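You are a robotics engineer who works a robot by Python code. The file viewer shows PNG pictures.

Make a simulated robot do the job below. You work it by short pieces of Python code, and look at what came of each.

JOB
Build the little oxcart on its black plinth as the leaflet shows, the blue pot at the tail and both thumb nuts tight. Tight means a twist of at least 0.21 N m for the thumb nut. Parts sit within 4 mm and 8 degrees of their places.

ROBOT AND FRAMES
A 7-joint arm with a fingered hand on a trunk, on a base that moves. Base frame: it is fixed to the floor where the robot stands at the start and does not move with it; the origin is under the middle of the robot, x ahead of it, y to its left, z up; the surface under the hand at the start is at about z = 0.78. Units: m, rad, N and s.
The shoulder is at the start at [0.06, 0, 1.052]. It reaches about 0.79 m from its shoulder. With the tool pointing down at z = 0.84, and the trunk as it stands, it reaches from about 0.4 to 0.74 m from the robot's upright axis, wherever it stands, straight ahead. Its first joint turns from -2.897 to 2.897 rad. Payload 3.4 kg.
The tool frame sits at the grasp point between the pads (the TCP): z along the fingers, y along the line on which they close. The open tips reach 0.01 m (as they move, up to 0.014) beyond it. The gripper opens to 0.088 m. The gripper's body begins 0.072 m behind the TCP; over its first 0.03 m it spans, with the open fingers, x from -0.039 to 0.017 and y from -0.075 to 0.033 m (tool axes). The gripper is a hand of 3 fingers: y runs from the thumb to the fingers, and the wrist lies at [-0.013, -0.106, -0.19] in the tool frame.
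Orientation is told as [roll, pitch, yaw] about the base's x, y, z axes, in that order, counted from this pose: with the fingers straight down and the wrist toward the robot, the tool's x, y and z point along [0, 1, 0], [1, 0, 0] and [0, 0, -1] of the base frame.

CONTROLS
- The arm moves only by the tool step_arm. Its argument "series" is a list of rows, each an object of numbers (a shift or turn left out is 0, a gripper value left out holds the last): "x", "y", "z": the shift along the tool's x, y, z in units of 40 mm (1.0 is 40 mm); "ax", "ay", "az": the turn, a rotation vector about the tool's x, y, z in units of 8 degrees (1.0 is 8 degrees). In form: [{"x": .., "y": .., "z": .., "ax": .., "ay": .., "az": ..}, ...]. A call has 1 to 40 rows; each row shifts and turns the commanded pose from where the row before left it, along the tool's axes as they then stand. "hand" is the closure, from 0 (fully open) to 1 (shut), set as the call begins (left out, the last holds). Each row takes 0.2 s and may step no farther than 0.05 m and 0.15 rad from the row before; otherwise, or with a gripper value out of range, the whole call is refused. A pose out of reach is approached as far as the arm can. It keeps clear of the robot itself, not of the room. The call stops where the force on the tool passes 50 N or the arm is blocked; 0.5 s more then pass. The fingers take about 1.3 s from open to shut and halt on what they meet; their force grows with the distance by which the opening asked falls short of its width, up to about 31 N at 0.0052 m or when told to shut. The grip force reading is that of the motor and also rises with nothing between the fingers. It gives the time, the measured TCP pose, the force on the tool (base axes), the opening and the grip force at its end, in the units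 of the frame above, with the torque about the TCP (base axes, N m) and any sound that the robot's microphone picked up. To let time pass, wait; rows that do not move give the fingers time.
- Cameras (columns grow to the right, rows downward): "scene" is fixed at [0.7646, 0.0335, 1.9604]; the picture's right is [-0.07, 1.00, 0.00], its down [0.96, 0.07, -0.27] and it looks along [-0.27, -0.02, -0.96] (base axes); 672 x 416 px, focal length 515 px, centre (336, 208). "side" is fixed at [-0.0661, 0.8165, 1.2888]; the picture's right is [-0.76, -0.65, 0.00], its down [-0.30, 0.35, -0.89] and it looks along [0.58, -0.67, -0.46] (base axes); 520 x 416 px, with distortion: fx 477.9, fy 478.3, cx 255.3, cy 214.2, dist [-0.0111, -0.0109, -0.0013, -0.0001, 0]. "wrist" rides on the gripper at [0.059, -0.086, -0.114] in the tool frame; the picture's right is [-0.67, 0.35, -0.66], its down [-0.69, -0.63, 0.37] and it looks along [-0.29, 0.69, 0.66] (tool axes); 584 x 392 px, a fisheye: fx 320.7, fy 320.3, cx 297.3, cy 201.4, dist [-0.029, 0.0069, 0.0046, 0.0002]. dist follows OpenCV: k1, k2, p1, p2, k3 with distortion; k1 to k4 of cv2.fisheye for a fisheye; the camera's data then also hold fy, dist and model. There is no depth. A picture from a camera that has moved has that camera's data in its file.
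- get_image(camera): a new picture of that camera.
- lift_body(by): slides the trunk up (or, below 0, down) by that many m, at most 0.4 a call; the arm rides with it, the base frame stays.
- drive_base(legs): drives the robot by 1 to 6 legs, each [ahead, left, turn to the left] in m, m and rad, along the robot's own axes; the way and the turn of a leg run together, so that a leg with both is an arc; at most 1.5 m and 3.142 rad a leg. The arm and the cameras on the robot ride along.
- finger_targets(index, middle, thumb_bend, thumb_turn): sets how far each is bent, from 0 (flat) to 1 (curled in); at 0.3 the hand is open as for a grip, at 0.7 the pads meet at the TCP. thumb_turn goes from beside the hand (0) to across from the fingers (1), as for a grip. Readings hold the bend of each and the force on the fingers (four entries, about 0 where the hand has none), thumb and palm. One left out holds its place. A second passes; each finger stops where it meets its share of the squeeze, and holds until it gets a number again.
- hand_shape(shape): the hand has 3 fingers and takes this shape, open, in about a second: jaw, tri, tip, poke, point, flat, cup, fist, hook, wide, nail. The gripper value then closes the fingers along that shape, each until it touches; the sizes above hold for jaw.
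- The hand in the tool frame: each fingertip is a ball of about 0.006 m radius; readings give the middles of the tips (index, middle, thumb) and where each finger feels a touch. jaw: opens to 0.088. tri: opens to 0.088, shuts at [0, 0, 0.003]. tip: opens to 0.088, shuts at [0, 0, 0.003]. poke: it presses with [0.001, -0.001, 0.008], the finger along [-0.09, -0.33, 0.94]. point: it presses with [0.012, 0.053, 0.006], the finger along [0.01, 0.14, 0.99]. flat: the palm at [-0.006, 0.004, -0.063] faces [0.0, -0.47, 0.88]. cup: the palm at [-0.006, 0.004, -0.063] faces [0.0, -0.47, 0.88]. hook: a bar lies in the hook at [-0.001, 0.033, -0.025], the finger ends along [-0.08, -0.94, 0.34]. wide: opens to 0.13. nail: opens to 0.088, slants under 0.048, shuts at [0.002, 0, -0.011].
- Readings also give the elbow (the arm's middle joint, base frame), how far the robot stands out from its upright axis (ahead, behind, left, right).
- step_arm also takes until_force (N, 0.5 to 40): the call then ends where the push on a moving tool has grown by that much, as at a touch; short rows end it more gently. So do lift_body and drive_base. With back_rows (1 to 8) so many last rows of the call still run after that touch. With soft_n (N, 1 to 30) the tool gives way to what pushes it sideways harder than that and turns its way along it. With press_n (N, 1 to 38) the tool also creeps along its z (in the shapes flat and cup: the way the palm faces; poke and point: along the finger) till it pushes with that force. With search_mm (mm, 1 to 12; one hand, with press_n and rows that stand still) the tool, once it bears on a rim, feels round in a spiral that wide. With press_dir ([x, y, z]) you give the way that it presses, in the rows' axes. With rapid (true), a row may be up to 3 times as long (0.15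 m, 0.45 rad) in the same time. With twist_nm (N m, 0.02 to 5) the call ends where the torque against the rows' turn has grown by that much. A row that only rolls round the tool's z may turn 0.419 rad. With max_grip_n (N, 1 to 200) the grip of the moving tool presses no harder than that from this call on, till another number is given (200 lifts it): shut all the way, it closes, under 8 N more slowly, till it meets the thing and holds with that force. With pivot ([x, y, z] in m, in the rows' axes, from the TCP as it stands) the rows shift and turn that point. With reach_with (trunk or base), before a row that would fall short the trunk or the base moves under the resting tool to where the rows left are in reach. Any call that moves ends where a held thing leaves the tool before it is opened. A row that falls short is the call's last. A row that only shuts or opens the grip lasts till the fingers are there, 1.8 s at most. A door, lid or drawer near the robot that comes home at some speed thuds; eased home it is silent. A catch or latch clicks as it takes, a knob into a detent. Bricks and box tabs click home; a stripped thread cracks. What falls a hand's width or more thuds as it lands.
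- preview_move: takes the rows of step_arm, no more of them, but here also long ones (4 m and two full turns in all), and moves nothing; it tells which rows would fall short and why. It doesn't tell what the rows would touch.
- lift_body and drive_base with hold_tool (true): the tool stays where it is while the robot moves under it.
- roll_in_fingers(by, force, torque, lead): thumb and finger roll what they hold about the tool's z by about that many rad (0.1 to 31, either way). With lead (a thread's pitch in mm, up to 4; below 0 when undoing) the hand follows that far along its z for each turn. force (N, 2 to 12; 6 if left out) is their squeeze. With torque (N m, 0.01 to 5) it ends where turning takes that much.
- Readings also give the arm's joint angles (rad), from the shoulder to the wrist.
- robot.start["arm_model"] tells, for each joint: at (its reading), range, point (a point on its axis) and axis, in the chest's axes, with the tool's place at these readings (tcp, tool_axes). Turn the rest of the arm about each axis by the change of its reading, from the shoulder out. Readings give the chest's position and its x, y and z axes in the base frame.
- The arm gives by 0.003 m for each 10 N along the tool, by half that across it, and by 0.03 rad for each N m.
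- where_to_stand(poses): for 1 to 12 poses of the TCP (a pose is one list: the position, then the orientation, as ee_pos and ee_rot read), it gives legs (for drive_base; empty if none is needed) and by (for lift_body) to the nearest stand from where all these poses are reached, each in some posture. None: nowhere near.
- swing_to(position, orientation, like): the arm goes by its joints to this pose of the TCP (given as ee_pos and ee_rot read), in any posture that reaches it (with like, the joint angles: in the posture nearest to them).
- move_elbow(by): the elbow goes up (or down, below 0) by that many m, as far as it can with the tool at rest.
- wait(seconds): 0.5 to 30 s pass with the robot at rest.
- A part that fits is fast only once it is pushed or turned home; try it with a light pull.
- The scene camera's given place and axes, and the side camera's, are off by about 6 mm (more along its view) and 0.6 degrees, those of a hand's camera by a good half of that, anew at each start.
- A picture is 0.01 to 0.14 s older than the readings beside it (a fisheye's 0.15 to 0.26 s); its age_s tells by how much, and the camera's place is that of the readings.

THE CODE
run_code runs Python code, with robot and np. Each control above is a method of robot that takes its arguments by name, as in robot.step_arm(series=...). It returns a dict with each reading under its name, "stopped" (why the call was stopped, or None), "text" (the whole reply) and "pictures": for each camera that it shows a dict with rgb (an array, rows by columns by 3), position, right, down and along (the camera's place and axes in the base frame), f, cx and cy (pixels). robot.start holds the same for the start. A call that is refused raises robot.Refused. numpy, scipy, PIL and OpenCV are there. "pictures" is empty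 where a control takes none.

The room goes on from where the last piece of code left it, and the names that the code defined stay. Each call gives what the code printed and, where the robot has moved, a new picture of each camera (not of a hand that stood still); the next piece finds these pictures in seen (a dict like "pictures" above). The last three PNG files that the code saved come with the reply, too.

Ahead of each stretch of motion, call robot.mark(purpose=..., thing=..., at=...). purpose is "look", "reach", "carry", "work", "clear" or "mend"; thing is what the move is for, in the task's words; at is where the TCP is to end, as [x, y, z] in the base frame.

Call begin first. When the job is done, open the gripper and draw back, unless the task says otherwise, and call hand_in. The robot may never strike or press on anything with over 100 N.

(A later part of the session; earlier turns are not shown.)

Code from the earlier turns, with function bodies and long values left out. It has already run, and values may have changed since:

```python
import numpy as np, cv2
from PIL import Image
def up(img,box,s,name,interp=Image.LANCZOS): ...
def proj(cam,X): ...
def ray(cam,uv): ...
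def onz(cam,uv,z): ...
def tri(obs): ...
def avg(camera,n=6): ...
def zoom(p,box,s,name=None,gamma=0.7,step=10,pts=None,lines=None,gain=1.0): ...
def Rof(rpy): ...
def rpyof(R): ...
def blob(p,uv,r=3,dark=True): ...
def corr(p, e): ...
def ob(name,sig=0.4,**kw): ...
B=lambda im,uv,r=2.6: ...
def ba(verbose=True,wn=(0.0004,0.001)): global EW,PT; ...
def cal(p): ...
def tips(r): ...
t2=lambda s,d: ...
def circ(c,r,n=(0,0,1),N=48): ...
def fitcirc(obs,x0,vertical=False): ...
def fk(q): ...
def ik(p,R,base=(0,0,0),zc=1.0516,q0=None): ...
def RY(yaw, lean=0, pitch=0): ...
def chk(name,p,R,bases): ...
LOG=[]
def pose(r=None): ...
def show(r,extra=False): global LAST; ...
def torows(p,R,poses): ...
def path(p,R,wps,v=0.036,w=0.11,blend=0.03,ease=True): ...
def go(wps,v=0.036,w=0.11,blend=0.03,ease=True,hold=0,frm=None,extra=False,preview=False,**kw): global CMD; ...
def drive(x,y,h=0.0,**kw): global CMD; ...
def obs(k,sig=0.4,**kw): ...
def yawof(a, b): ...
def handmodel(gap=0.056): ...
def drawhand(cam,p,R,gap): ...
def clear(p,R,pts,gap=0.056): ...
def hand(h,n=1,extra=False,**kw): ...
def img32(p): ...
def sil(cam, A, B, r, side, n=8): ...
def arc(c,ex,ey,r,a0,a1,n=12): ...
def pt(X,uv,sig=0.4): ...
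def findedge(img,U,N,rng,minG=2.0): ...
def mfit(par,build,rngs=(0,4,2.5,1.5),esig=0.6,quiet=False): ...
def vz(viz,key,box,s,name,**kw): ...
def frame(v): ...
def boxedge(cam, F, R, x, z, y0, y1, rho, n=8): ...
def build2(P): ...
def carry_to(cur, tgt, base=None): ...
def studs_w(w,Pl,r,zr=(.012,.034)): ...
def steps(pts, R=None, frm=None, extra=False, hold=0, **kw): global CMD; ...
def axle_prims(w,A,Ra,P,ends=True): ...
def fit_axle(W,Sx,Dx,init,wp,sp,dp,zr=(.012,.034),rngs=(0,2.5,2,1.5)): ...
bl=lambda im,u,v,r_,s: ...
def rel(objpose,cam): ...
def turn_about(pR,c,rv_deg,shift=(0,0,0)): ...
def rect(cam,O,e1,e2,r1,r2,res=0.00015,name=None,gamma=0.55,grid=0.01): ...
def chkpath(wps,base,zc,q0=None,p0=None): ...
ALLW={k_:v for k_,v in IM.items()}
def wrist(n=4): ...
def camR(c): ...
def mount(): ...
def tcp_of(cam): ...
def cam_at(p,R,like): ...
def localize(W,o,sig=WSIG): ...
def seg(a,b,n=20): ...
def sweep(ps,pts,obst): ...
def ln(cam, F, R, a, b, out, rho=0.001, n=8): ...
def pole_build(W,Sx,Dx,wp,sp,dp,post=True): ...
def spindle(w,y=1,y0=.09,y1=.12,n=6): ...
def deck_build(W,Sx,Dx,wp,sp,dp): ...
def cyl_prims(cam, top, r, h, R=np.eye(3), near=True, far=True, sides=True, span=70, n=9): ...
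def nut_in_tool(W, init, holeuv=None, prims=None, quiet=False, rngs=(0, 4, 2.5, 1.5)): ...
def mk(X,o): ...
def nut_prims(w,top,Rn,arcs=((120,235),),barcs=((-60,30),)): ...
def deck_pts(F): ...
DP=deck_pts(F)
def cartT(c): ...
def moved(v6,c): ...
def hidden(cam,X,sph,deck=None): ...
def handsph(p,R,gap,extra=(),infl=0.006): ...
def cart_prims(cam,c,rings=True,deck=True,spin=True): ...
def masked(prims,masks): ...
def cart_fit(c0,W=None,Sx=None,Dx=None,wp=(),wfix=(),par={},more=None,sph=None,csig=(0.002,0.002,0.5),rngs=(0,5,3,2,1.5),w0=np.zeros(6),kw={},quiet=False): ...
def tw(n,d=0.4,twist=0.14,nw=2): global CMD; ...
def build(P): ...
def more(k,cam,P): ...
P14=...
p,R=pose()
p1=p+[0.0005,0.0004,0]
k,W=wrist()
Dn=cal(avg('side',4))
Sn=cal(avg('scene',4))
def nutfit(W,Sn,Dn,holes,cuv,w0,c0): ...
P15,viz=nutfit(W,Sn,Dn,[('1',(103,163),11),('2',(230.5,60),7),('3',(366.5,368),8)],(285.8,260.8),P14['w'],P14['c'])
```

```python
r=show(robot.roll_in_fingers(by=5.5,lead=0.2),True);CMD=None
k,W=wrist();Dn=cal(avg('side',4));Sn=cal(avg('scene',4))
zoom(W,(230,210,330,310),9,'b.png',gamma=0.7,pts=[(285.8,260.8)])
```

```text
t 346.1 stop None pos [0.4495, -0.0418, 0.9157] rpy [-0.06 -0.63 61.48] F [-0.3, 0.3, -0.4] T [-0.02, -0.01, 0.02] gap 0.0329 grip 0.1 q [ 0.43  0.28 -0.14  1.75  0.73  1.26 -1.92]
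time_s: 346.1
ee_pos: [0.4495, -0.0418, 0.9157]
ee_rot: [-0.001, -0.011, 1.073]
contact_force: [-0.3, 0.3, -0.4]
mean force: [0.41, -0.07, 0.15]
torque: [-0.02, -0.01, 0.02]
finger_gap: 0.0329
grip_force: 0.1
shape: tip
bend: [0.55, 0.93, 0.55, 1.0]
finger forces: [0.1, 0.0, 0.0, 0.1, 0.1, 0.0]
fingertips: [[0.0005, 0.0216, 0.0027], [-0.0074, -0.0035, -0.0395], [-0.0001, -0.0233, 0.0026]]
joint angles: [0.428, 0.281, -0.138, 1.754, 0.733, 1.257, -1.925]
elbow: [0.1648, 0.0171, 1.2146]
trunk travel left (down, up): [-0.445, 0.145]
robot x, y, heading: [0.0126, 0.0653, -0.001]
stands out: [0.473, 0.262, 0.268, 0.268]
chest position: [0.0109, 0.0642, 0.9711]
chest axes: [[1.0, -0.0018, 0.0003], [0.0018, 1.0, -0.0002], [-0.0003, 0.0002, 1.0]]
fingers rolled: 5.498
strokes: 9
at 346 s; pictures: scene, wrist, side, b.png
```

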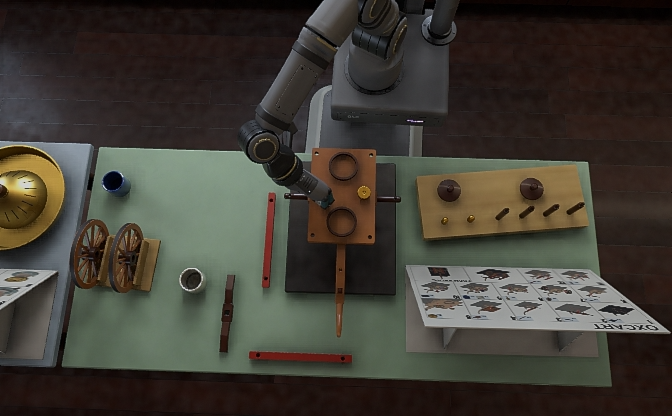

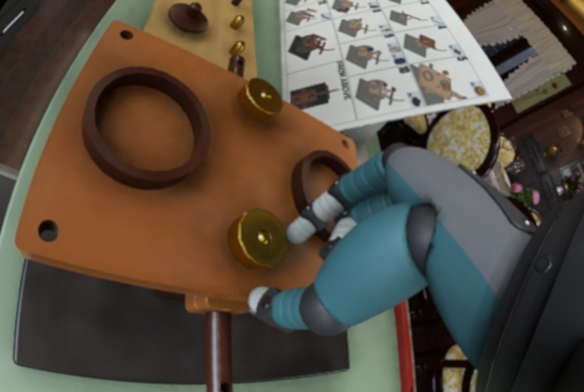

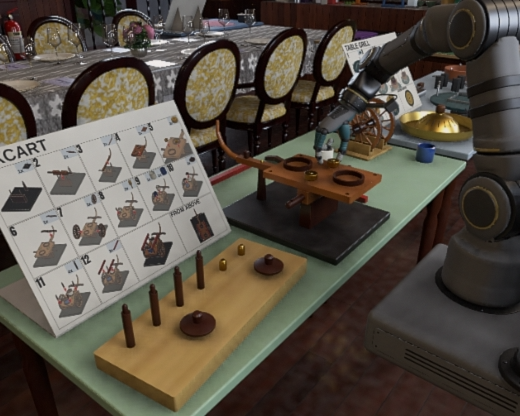

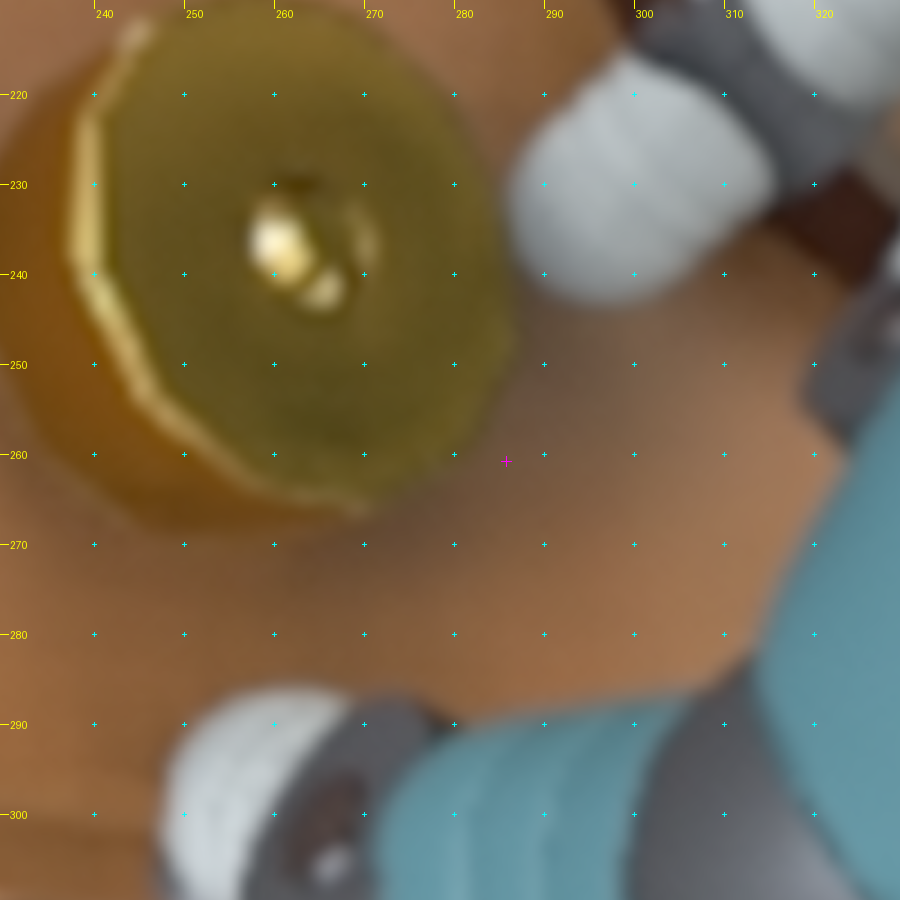

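```python
Pc,viz=cart_fit(P15['c'],None,Sn,Dn,csig=(0.001,0.001,0.3),quiet=True);print(Pc['c'])
CC=np.array([-0.0056,0.0088,-0.33]);T,Rz=cartT(CC);nutR=T([0.4428,-0.0399,0.9168]);print(nutR)
R88=RY(85);tg=nutR+0.002*R88[:,0]-np.array([-0.0008,0.0018,0]);tg[2]=0.9158
robot.mark(purpose='reach',thing='second thumb nut',at=tg.tolist())
p,R=pose();CMD=None
go([(p+[0,0,0.012],R),(np.r_[tg[:2],0.934],R88)],v=0.012,w=0.12,blend=0.005)
r=show(robot.hand_shape(shape='jaw'))
r=go([(np.r_[tg[:2],0.932],R88),(np.r_[tg[:2],0.929],R88),(tg,R88)],v=0.004,blend=0.0,hold=2,until_force=3.5,hand=0.55,max_grip_n=200)
print(r['fingertips'],r['finger forces'])
k,W=wrist();Dn=cal(avg('side',4));Sn=cal(avg('scene',4))
zoom(W,(230,210,330,310),9,'b.png',gamma=0.7,pts=[(289,260.5)])
```

```text
[-0.0062  0.0081 -0.4894]
[ 0.4369 -0.0311  0.9168]
t 348.6 stop None pos [0.4371, -0.0336, 0.9325] rpy [-0.29  0.17 84.8 ] F [0.0, -0.4, 0.6] T [0.01, -0.03, 0.0] gap 0.0329 grip 0.1 q [ 0.43  0.34 -0.09  1.61  0.61  1.51 -2.14]
  rows 6 err mm [ 1.3 -0.9 -1.5] deg [-0.2  -0.27 -0.2 ]
t 349.5 stop None pos [0.4371, -0.0334, 0.9324] rpy [-0.29  0.17 84.8 ] F [-0.5, 0.4, 0.3] T [0.02, -0.03, -0.01] gap 0.0809 grip 0.0 q [ 0.43  0.34 -0.09  1.61  0.61  1.51 -2.14]
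t 351.5 stop None pos [0.4355, -0.0319, 0.9153] rpy [-0.29  0.17 84.8 ] F [-0.2, -0.5, -0.2] T [0.01, -0.05, -0.02] gap 0.0392 grip 0.1 q [ 0.43  0.36 -0.09  1.64  0.61  1.47 -2.17]
  rows 9 err mm [-0.3  0.8 -0.5] deg [-0.2  -0.27 -0.2 ]
[[0.0052, 0.0263, 0.003], [-0.0094, 0.026, 0.0035], [0.0001, -0.026, 0.0023]] [0.0, 0.1, 0.1, 0.0, 0.0, 0.1]
at 352 s; pictures: scene, wrist, side, b.png
```

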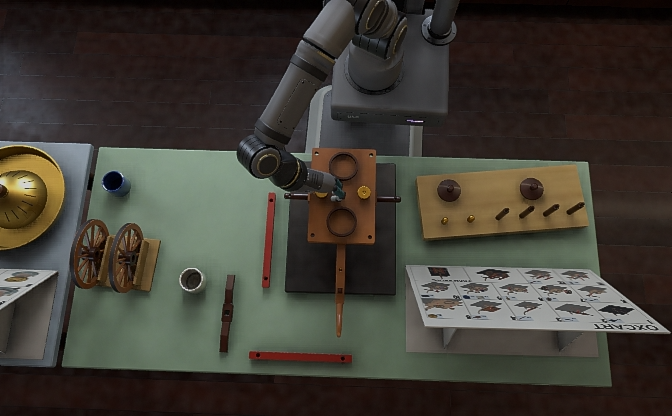

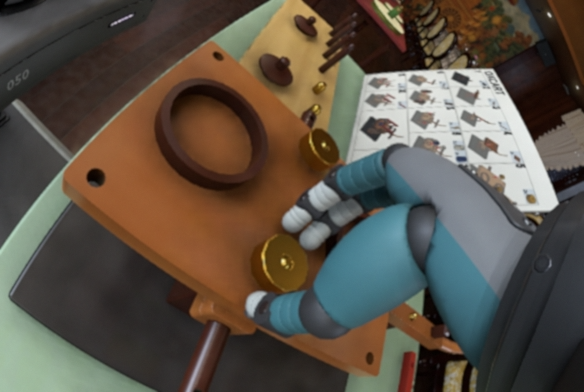

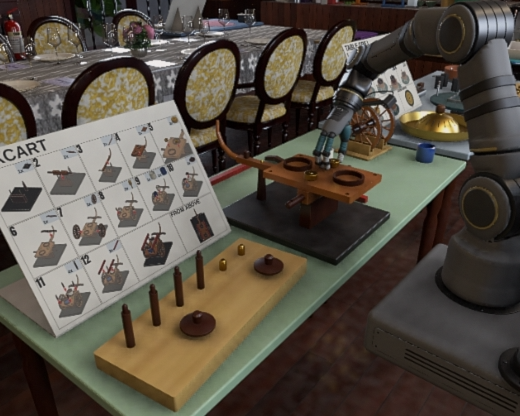

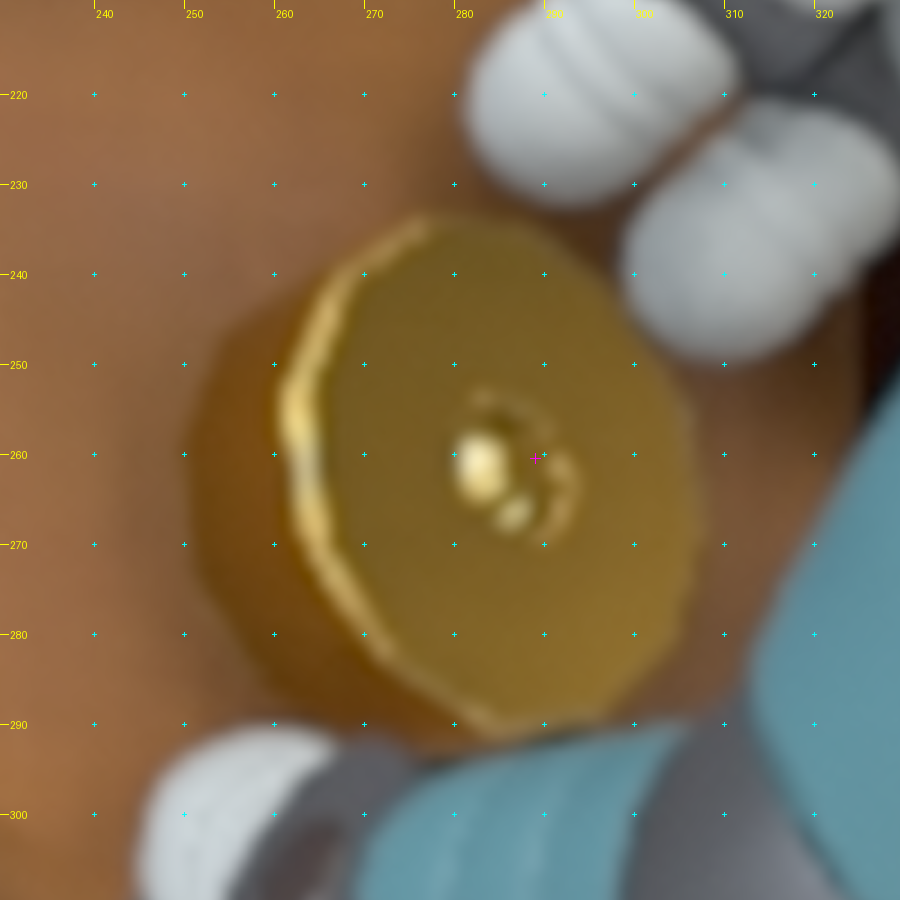

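```python
P16,viz=nutfit(W,Sn,Dn,[('1',(96,177),11),('2',(218.5,56),7),('3',(370,358),8)],(286.6,261.8),np.array([0,-0.002,0,-0.004,0.005,0.002]),CC)
vz(viz,'W',(230,120,360,310),6,'b.png')
```

```text
W [-0.1, -0.68, -0.4, -0.1, 0.41, 0.11, 0.1, 0.05, -1.15, [-0.9, -0.8], [0.1, -0.7], [0.3, 0.2], 0.25, 0.04, [0.8, -0.5], -0.09, -0.07]
S [0.22, 0.32, -0.08, 0.01, 0.07, -0.06, -0.15, -0.24, 0.59, 0.19, -0.99, -0.86, -0.72]
D [-0.22, -0.19, -0.59, 0.17, -0.54, 0.03, -0.23, 1.73, 0.1, -0.1]
  c [-0.0062  0.0082 -0.4754] +- [0.0002 0.0002 0.0797]
  st [ 0.4425 -0.0398] +- [0.0002 0.0003]
  sl [0.4389 0.051 ] +- [0.0002 0.0003]
  nz 0.9182 +- 0.0003
  nz2 0.9198 +- 0.0004
  w [ 0.0005 -0.0024 -0.0001 -0.0046  0.0026  0.001 ] +- [0.0003 0.0004 0.0002 0.0017 0.0015 0.0013]
tcp [ 0.4363 -0.0298  0.916 ] [-0.4   0.14 84.44] vs cmd [0.5 3.  0.2] vs read [0.8 2.1 0.7]
nut2 top [ 0.4359 -0.0317  0.9198] in tool [ 0.0001 -0.0019 -0.0038]
at 352 s; pictures: b.png
```

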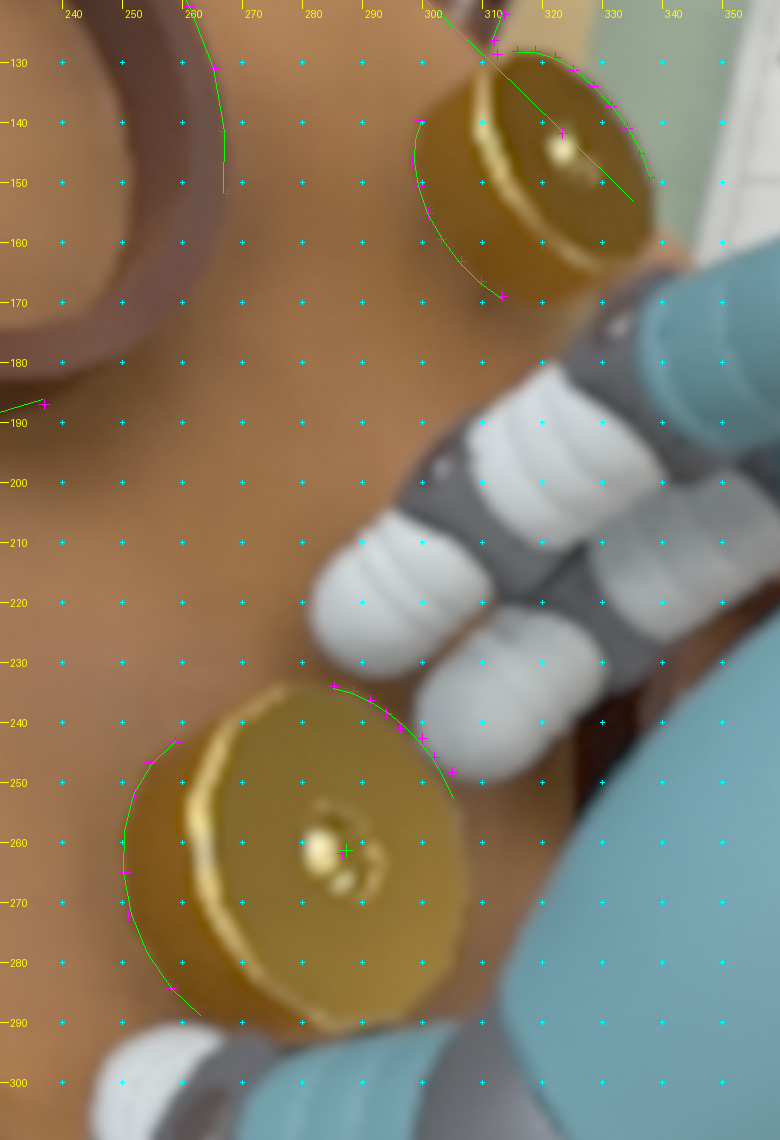

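```python
CC=P16['c'].copy()
robot.mark(purpose='work',thing='second thumb nut',at=CMD[0].tolist())
r=show(robot.step_arm(series=[{'x':0.035,'y':-0.048},{'x':0.0},{'x':0.0}],hand=1.0));print(r['finger forces'],r['fingertips'],r['touch'],r.get('mean force'))
CMD=None
if np.hypot(*r['mean force'][:2])<3.5:
    r=tw(8,d=0.4,twist=0.25,nw=1)
k,W=wrist()
zoom(W,(230,210,330,310),9,'b.png',gamma=0.7,pts=[(289,260.5)])
```

```text
t 352.7 stop None pos [0.435, -0.0343, 0.9144] rpy [-0.29  0.17 84.8 ] F [-1.8, 0.4, -0.3] T [0.02, 0.0, -0.01] gap 0.0229 grip 31.0 q [ 0.44  0.36 -0.09  1.64  0.61  1.47 -2.17]
[3.0, 1.5, 0.1, 0.1, 3.9, 0.0] [[0.0052, 0.0181, 0.0029], [-0.009, 0.0173, 0.0031], [-0.0004, -0.0175, 0.0015]] [[0.0035, 0.0143, 0.0037], [-0.0086, 0.0122, 0.0029], [-0.0005, -0.0121, 0.0014]] [-0.21, 0.24, 0.21]
t 354.6 stop stopped in row 5: the torque grew by the amount asked; the commanded pose is now the measured one pos [0.432, -0.0312, 0.9156] rpy [ 0.23  0.11 71.85] F [-2.9, 1.5, 0.4] T [0.04, 0.0, 0.2] gap 0.0167 grip 31.1 q [ 0.43  0.27 -0.11  1.76  0.67  1.34 -2.04]
[20.5, 12.8, 0.0, 0.1, 28.4, 0.0] [[0.0031, 0.0137, 0.0032], [-0.0118, 0.016, 0.0031], [-0.0038, -0.0161, 0.0019]] [[0.0015, 0.0117, 0.0031], [-0.0097, 0.0122, 0.0028], [-0.0047, -0.0135, 0.0017]]
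t 355.1 stop None pos [0.432, -0.0324, 0.915] rpy [ 0.23  0.11 71.73] F [0.3, -0.1, 0.4] T [0.05, -0.02, 0.16] gap 0.0163 grip 31.5 q [ 0.44  0.28 -0.11  1.76  0.68  1.34 -2.04]
Tz [0.2, 0.16] meanF [-0.99, 1.18, 0.51]
at 355 s; pictures: scene, wrist, side, b.png
```

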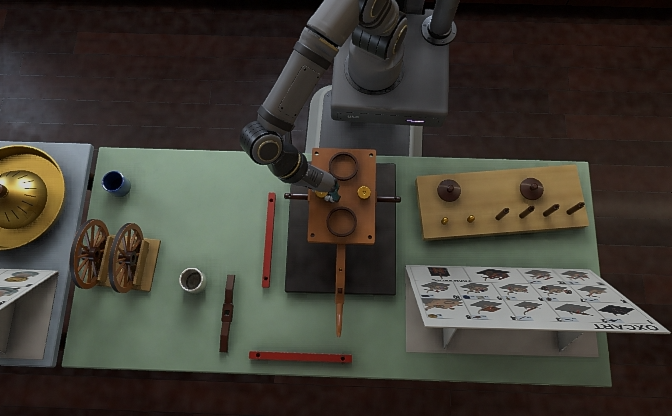

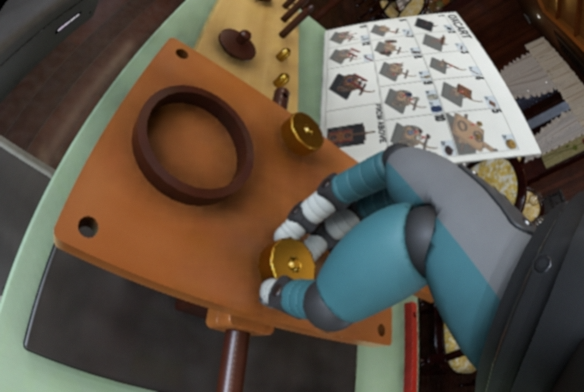

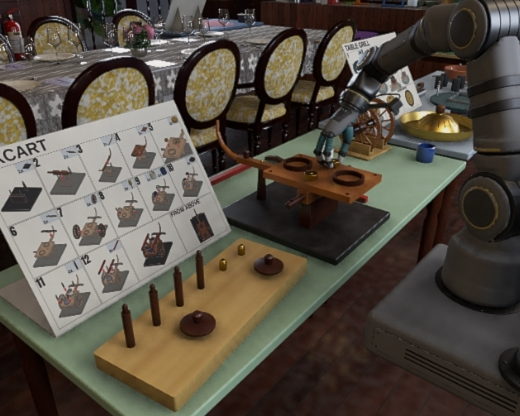

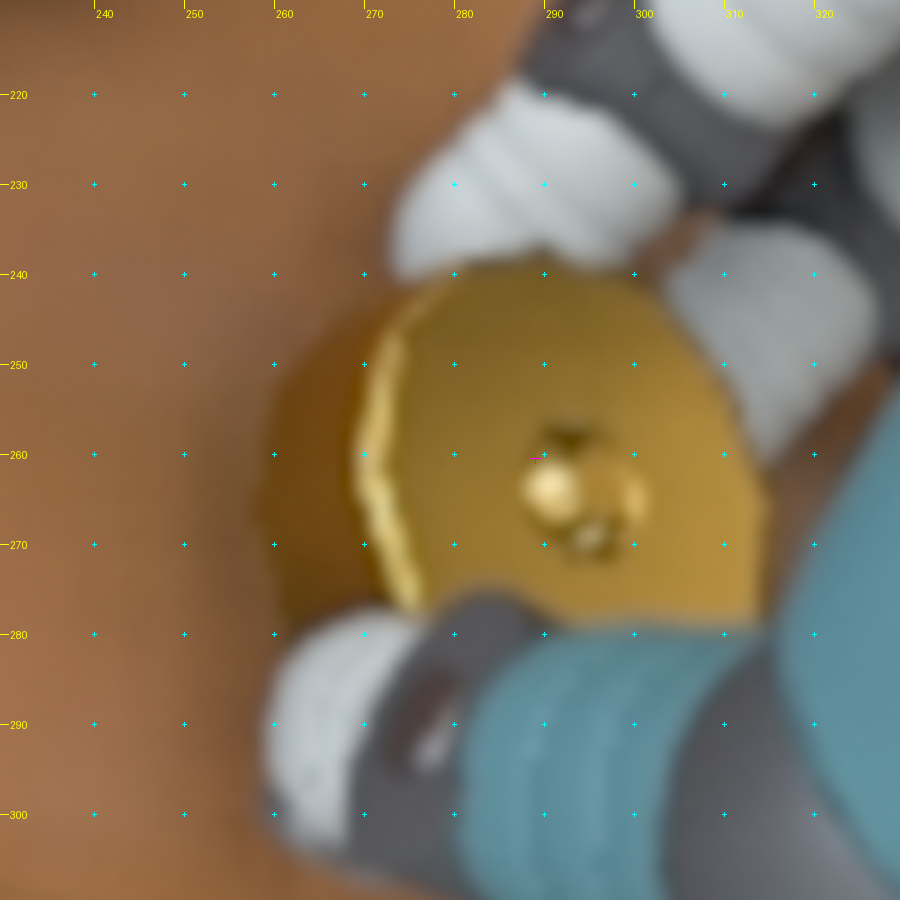

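```python
r=show(robot.step_arm(series=[{'az':0.35,'x':-0.012}]*3+[{'x':0.0}],twist_nm=0.19));print(r['finger forces'],r['fingertips'],r['touch']);Ts=[r['torque'][2]]
for i in range(2):
    r=robot.wait(seconds=0.5);Ts.append(r['torque'][2])
show(r);print(Ts,r.get('mean force'))
k,W=wrist()
zoom(W,(230,210,330,310),9,'b.png',gamma=0.7,pts=[(289,260.5)])
```

```text
t 356.1 stop None pos [0.4321, -0.0322, 0.9149] rpy [ 0.23 -0.06 64.06] F [-4.1, 1.4, 0.4] T [0.03, 0.06, 0.3] gap 0.0163 grip 31.3 q [ 0.43  0.23 -0.12  1.82  0.71  1.26 -1.95]
[22.5, 9.7, 0.1, 0.0, 27.4, 0.0] [[0.0066, 0.0136, 0.0032], [-0.0108, 0.016, 0.0026], [-0.0018, -0.0165, 0.0024]] [[0.0037, 0.0125, 0.0027], [-0.0081, 0.0123, 0.0031], [-0.0016, -0.0135, 0.0011]]
t 357.1 stop None pos [0.4323, -0.0325, 0.9149] rpy [ 0.23  0.   63.94] F [-5.0, 1.6, -0.1] T [0.05, 0.0, 0.27] gap 0.0163 grip 30.8 q [ 0.43  0.23 -0.12  1.82  0.71  1.26 -1.95]
[0.3, 0.25, 0.27] [-4.33, 0.8, 0.48]
at 357 s; pictures: scene, wrist, side, b.png
```

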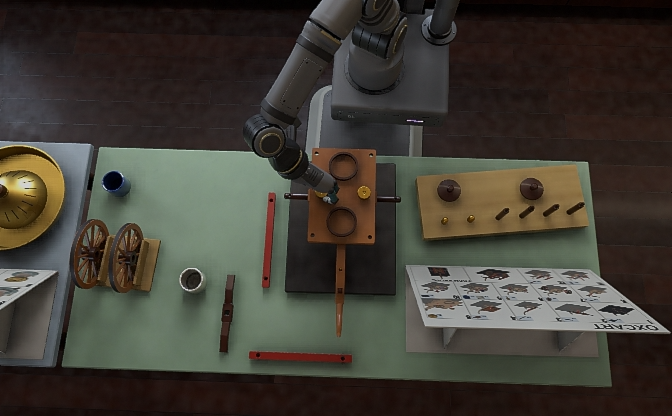

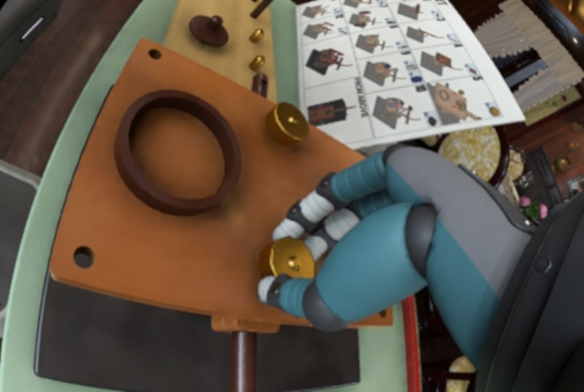

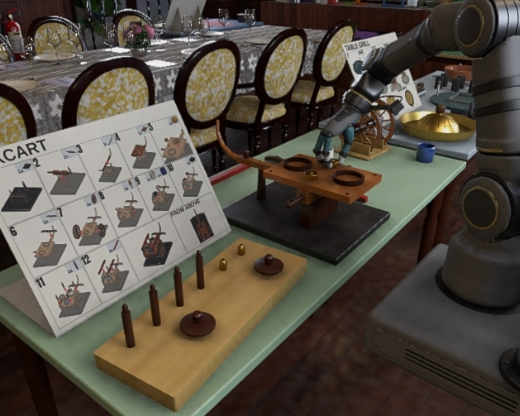

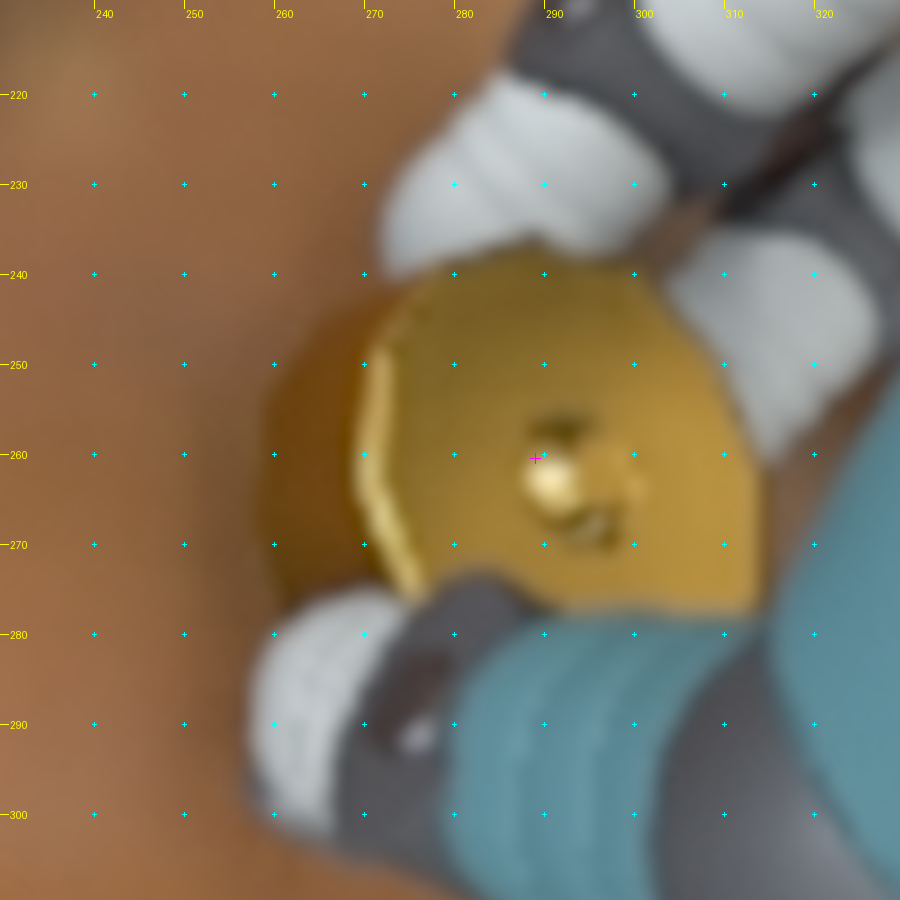

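```python
r=show(robot.step_arm(series=[{'az':0.2,'x':0.012}]*2+[{'x':0.0}],twist_nm=0.16));print(r['finger forces'],r['fingertips']);Ts=[r['torque'][2]]
for i in range(2):
    r=robot.wait(seconds=0.5);Ts.append(r['torque'][2])
show(r);print(Ts,r.get('mean force'))
```

```text
t 357.9 stop None pos [0.4321, -0.0323, 0.9148] rpy [ 0.23 -0.17 60.56] F [-2.7, -0.8, 0.8] T [0.03, -0.01, 0.27] gap 0.0162 grip 31.3 q [ 0.43  0.21 -0.13  1.85  0.72  1.22 -1.92]
[20.9, 10.4, 0.0, 0.0, 28.8, 0.0] [[0.0066, 0.0136, 0.0032], [-0.0108, 0.016, 0.0026], [-0.0013, -0.0158, 0.0013]]
t 358.9 stop None pos [0.4325, -0.0325, 0.9148] rpy [ 0.23 -0.17 60.56] F [-1.5, -1.0, -0.1] T [0.05, 0.0, 0.27] gap 0.0162 grip 31.2 q [ 0.43  0.21 -0.13  1.85  0.72  1.22 -1.92]
[0.27, 0.29, 0.27] [-1.39, -1.59, 0.53]
at 359 s; pictures: scene, wrist, side
```

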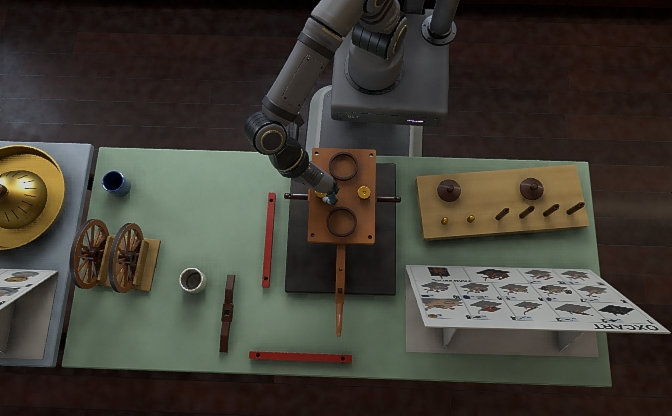

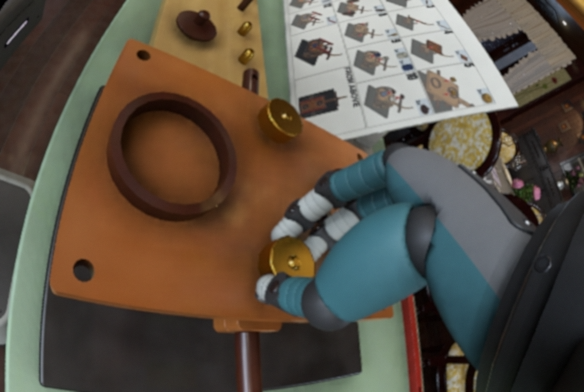

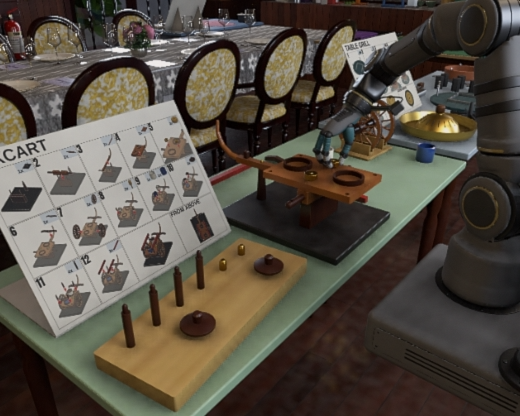

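```python
def seen_in(X,maxd=1.0):
    o=[]
    for k,v in ALLW.items():
        try: c=cal(v)
        except Exception as e: continue
        d=np.array(X)-c['position']
        if d@c['along']<0.02: continue
        u=proj(c,np.array([X]))[0]
        if 15<u[0]<570 and 15<u[1]<378 and not hidden(c,np.array([X]),(lambda pr:(pr[0]+handmodel(0.05)[0]@pr[1].T,handmodel(0.05)[1]+0.002))(tcp_of(c)))[0]:
            o.append((round(float(np.linalg.norm(d)),3),k,np.round(u).tolist()))
    return sorted(o)
yk=np.array([0.694,-0.226,0.79]);L_=seen_in(yk);print(L_[:10])
ims=[]
for d,k,u in L_[:4]:
    c=cal(ALLW[k]);h=int(0.105/d*320);ims.append(zoom(c,(u[0]-h,u[1]-h,u[0]+h,u[1]+h),550/(2*h),step=0).resize((550,550)))
I=Image.new('RGB',(1100,1100))
for i,m in enumerate(ims): I.paste(m,((i%2)*550,(i//2)*550))
I.save('a.png')
Sn=cal(avg('scene',8));zoom(Sn,(195,262,265,362),10,'b.png')
lf=np.array([0.6,0.25,0.9]);print(seen_in(lf)[:8])
```

```text
[(0.192, 'W2', [25.0, 80.0]), (0.346, 'W21', [306.0, 33.0]), (0.356, 'W22', [289.0, 50.0]), (0.357, 'W20', [288.0, 51.0]), (0.49, 'W1', [285.0, 234.0]), (0.51, 'W38', [418.0, 376.0]), (0.546, 'W6', [314.0, 256.0]), (1.197, 'S', [227.0, 312.0]), (1.197, 'S1', [227.0, 312.0]), (1.197, 'S2', [227.0, 312.0])]
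[(0.352, 'W38', [295.0, 20.0]), (0.358, 'W33', [314.0, 40.0]), (0.358, 'W35', [314.0, 40.0]), (0.359, 'W34', [314.0, 40.0]), (0.366, 'W31', [303.0, 51.0]), (0.366, 'W32', [303.0, 51.0]), (0.37, 'W41', [362.0, 87.0]), (0.375, 'W40', [382.0, 115.0])]
at 359 s; pictures: a.png, b.png
```

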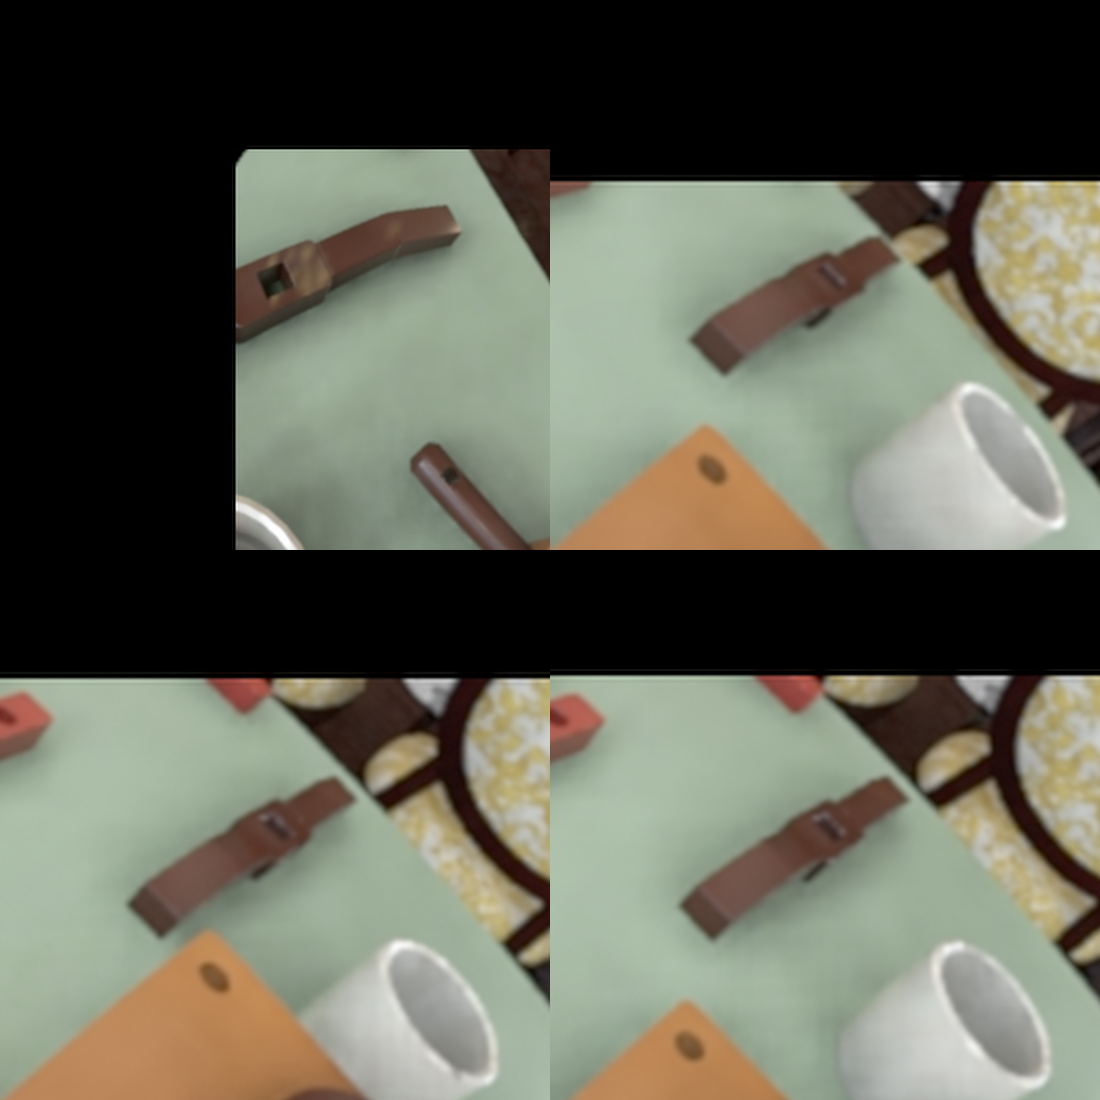

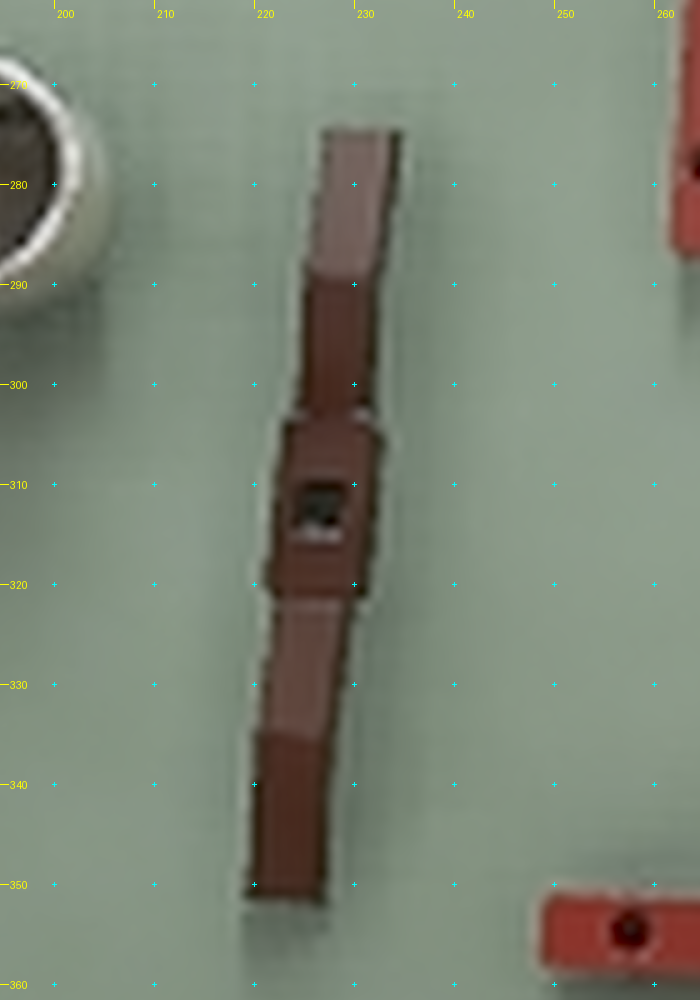

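```python
for B in [(0.08,-0.10,0,0.9715),(0.08,-0.14,0,0.9715)]:
    print(B)
    for n,p,R in [('yoke pick',(0.694,-0.226,0.789),RY(-88)),('yoke pick lean',(0.694,-0.226,0.789),RY(-88,-8)),('yoke hov',(0.694,-0.226,0.83),RY(-88)),('yoke place',(0.640,0.022,0.90),RY(2)),
        ('w1',(0.6-0.024,-0.443,0.86+0.066),RY(-92,-20)),('w2',(0.596-0.024,-0.524,0.86+0.066),RY(-92,-20)),('w2up',(0.596-0.024,-0.524,0.86+0.13),RY(-92,-20)),
        ('wL',(0.429,0.11,0.946),RY(-88,0)),('wLout',(0.427,0.16,0.946),RY(-88,0)),('wL20',(0.405,0.11,0.942),RY(-88,-20)),('wR',(0.44,-0.08,0.946),RY(-88,0)),('wR20',(0.416,-0.08,0.942),RY(-88,-20)),('wRout',(0.44,-0.14,0.946),RY(-88,0)),
        ('pin2',(0.443,0.307,0.82),RY(0)),('pinL',(0.429,0.126,0.89),RY(0)),('pinR',(0.44,-0.103,0.89),RY(0)),
        ('white',(0.631,-0.307,0.81),RY(-30)),('blue',(0.4186,-0.5245,0.81),RY(-60)),('tail',(0.372,0.011,0.935),RY(-88)),('tail',(0.372,0.011,0.935),RY(88)),('lid2',(0.361,0.446,0.83),RY(60))]:
        chk(n,p,R,[B])
```

```text
(0.08, -0.1, 0, 0.9715)
yoke pick (0.08, -0.1, 0, 0.9715) [ 0.03  1.03 -0.02  0.97 -0.69  1.19  1.78] 0.0 0.0
yoke pick lean (0.08, -0.1, 0, 0.9715) [ 0.02  0.91 -0.03  1.2  -0.76  0.99  1.96] 0.0 0.0
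yoke hov (0.08, -0.1, 0, 0.9715) [ 0.03  0.96 -0.02  0.95 -0.67  1.25  1.72] 0.0 0.0
yoke place (0.08, -0.1, 0, 0.9715) [-0.25  0.34  0.02  1.73 -0.33  0.47  0.48] 0.0 0.0
w1 (0.08, -0.1, 0, 0.9715) [ 0.55  0.4  -0.03  1.59 -0.67  0.63  1.6 ] 0.0 0.0
w2 (0.08, -0.1, 0, 0.9715) [ 0.7   0.58 -0.03  1.32 -0.5   0.63  1.32] 0.0 0.0
w2up (0.08, -0.1, 0, 0.9715) [ 0.71  0.55 -0.02  1.17 -0.41  0.8   1.2 ] 0.0 0.0
wL (0.08, -0.1, 0, 0.9715) [ 1.41 -1.47  1.17  1.6   0.75  1.91  1.36] 0.0 0.0
wLout (0.08, -0.1, 0, 0.9715) [ 1.45 -1.44  1.21  1.39  0.8   2.01  1.51] 0.0 0.0
wL20 (0.08, -0.1, 0, 0.9715) [ 1.05 -1.47  1.2   1.89  0.66  1.61  1.67] 0.0 0.0
wR (0.08, -0.1, 0, 0.9715) [-0.38 -0.08  0.04  2.08 -0.6   1.44  2.12] 0.0 0.0
wR20 (0.08, -0.1, 0, 0.9715) [-0.48 -0.37  0.07  2.41 -0.73  1.27  2.49] 0.0 0.0
wRout (0.08, -0.1, 0, 0.9715) [-0.19 -0.15  0.04  2.16 -0.65  1.34  1.98] 0.0 0.0
pin2 (0.08, -0.1, 0, 0.9715) [-1.1   0.59  0.02  1.63 -0.86  0.81  1.69] 0.0 0.0
pinL (0.08, -0.1, 0, 0.9715) [-0.81 -0.09  0.06  2.29 -0.83  0.67  1.46] 0.0 0.0
pinR (0.08, -0.1, 0, 0.9715) [ 0.41 -0.45  0.29  2.57  0.47  0.43 -0.48] 5.0 1.5
white (0.08, -0.1, 0, 0.9715) [ 0.4   0.55  0.    1.72 -0.34  0.24  0.43] 0.0 0.0
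blue (0.08, -0.1, 0, 0.9715) [ 1.02  0.48  0.01  1.85 -0.17  0.17  0.19] 0.0 0.0
tail (0.08, -0.1, 0, 0.9715) [ 1.16 -1.47  1.11  2.12  0.6   1.69  1.18] 0.0 0.0
tail (0.08, -0.1, 0, 0.9715) [-0.05 -0.34 -0.02  2.36  0.7   1.18 -1.8 ] 0.0 0.0
lid2 (0.08, -0.1, 0, 0.9715) [-1.16  0.72  0.05  1.38 -0.29  0.42  0.36] 0.0 0.0
(0.08, -0.14, 0, 0.9715)
yoke pick (0.08, -0.14, 0, 0.9715) [-0.05  1.03 -0.02  0.97 -0.68  1.23  1.84] 0.0 0.0
yoke pick lean (0.08, -0.14, 0, 0.9715) [-0.05  0.91 -0.02  1.2  -0.75  1.04  2.01] 0.0 0.0
yoke hov (0.08, -0.14, 0, 0.9715) [-0.05  0.96 -0.02  0.95 -0.66  1.3   1.78] 0.0 0.0
yoke place (0.08, -0.14, 0, 0.9715) [-0.34  0.38  0.02  1.67 -0.41  0.51  0.62] 0.0 0.0
w1 (0.08, -0.14, 0, 0.9715) [ 0.47  0.33 -0.02  1.7  -0.74  0.66  1.73] 0.0 0.0
w2 (0.08, -0.14, 0, 0.9715) [ 0.63  0.48 -0.03  1.48 -0.59  0.61  1.46] 0.0 0.0
w2up (0.08, -0.14, 0, 0.9715) [ 0.64  0.43 -0.02  1.34 -0.48  0.78  1.31] 0.0 0.0
wL (0.08, -0.14, 0, 0.9715) [ 1.46 -1.47  1.18  1.43  0.81  2.    1.46] 0.0 0.0
wLout (0.08, -0.14, 0, 0.9715) [ 1.49 -1.28  1.42  1.17  0.69  2.01  1.74] 0.0 0.0
wL20 (0.08, -0.14, 0, 0.9715) [ 1.1  -1.47  1.22  1.73  0.69  1.69  1.76] 0.0 0.0
wR (0.08, -0.14, 0, 0.9715) [ 1.49 -1.47  1.11  2.01  0.7   1.6   0.98] 0.0 0.0
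wR20 (0.08, -0.14, 0, 0.9715) [-0.62 -0.27  0.07  2.33 -0.7   1.34  2.6 ] 0.0 0.0
wRout (0.08, -0.14, 0, 0.9715) [-0.32 -0.11  0.04  2.11 -0.61  1.41  2.08] 0.0 0.0
pin2 (0.08, -0.14, 0, 0.9715) [-1.14  0.71  0.01  1.42 -0.8   0.89  1.63] 0.0 0.0
pinL (0.08, -0.14, 0, 0.9715) [-0.9   0.02  0.05  2.17 -0.83  0.73  1.52] 0.0 0.0
pinR (0.08, -0.14, 0, 0.9715) [ 0.28 -0.46  0.36  2.57  0.26  0.4  -0.12] 4.6 1.4
white (0.08, -0.14, 0, 0.9715) [ 0.29  0.51 -0.02  1.79 -0.54  0.24  0.71] 0.0 0.0
blue (0.08, -0.14, 0, 0.9715) [ 0.92  0.38 -0.03  2.   -0.41  0.13  0.49] 0.0 0.0
tail (0.08, -0.14, 0, 0.9715) [ 1.15 -1.47  1.14  2.    0.63  1.77  1.28] 0.0 0.0
tail (0.08, -0.14, 0, 0.9715) [-0.2  -0.32 -0.01  2.34  0.72  1.08 -1.69] 0.0 0.0
lid2 (0.08, -0.14, 0, 0.9715) [-1.2   0.88  0.04  1.11 -0.26  0.53  0.35] 0.0 0.0
at 359 s; pictures: none, as the robot has not moved
```

```python
Dn=cal(avg('side',4))
zoom(Sn,(295,40,470,175),6,'a.png');zoom(Dn,(340,210,520,416),5,'b.png')
print([(l.get('time_s'),l.get('robot x, y, heading'),l.get('chest position')) for i,l in enumerate(LOG) if i==0 or l.get('robot x, y, heading')!=LOG[i-1].get('robot x, y, heading')][:40])
```

```text
[(1.9, [0.0708, -0.2435, -0.0], [0.0712, -0.2411, 1.0514]), (5.4, [0.0708, -0.2434, -0.0], [0.0718, -0.2412, 1.0514]), (20.4, [0.0708, -0.2433, -0.0], [0.0703, -0.2408, 1.0502]), (22.0, [0.0708, -0.2434, -0.0], [0.07, -0.2411, 1.0502]), (33.5, [0.0126, 0.0655, -0.001], [0.0109, 0.0658, 1.052]), (35.7, [0.0126, 0.0653, -0.001], [0.0112, 0.0657, 1.052]), (93.9, [0.0127, 0.0653, -0.001], [0.0106, 0.0645, 0.9714]), (114.4, [0.0126, 0.0653, -0.001], [0.0105, 0.0643, 0.9714]), (208.9, [0.0127, 0.0653, -0.001], [0.0114, 0.0658, 0.9714]), (212.5, [0.0126, 0.0654, -0.001], [0.0113, 0.0658, 0.9714]), (214.4, [0.0126,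 0.0653, -0.001], [0.01, 0.0652, 0.9716]), (224.2, [0.0127, 0.0653, -0.001], [0.0102, 0.065, 0.9716]), (225.5, [0.0126, 0.0653, -0.001], [0.01, 0.0653, 0.9716]), (354.6, [0.0127, 0.0653, -0.001], [0.0105, 0.0644, 0.9712]), (356.1, [0.0126, 0.0653, -0.001], [0.0094, 0.0658, 0.9717]), (357.9, [0.0127, 0.0653, -0.001], [0.0098, 0.0656, 0.9717]), (358.9, [0.0126, 0.0653, -0.001], [0.0099, 0.0655, 0.9717])]
at 359 s; pictures: a.png, b.png
```

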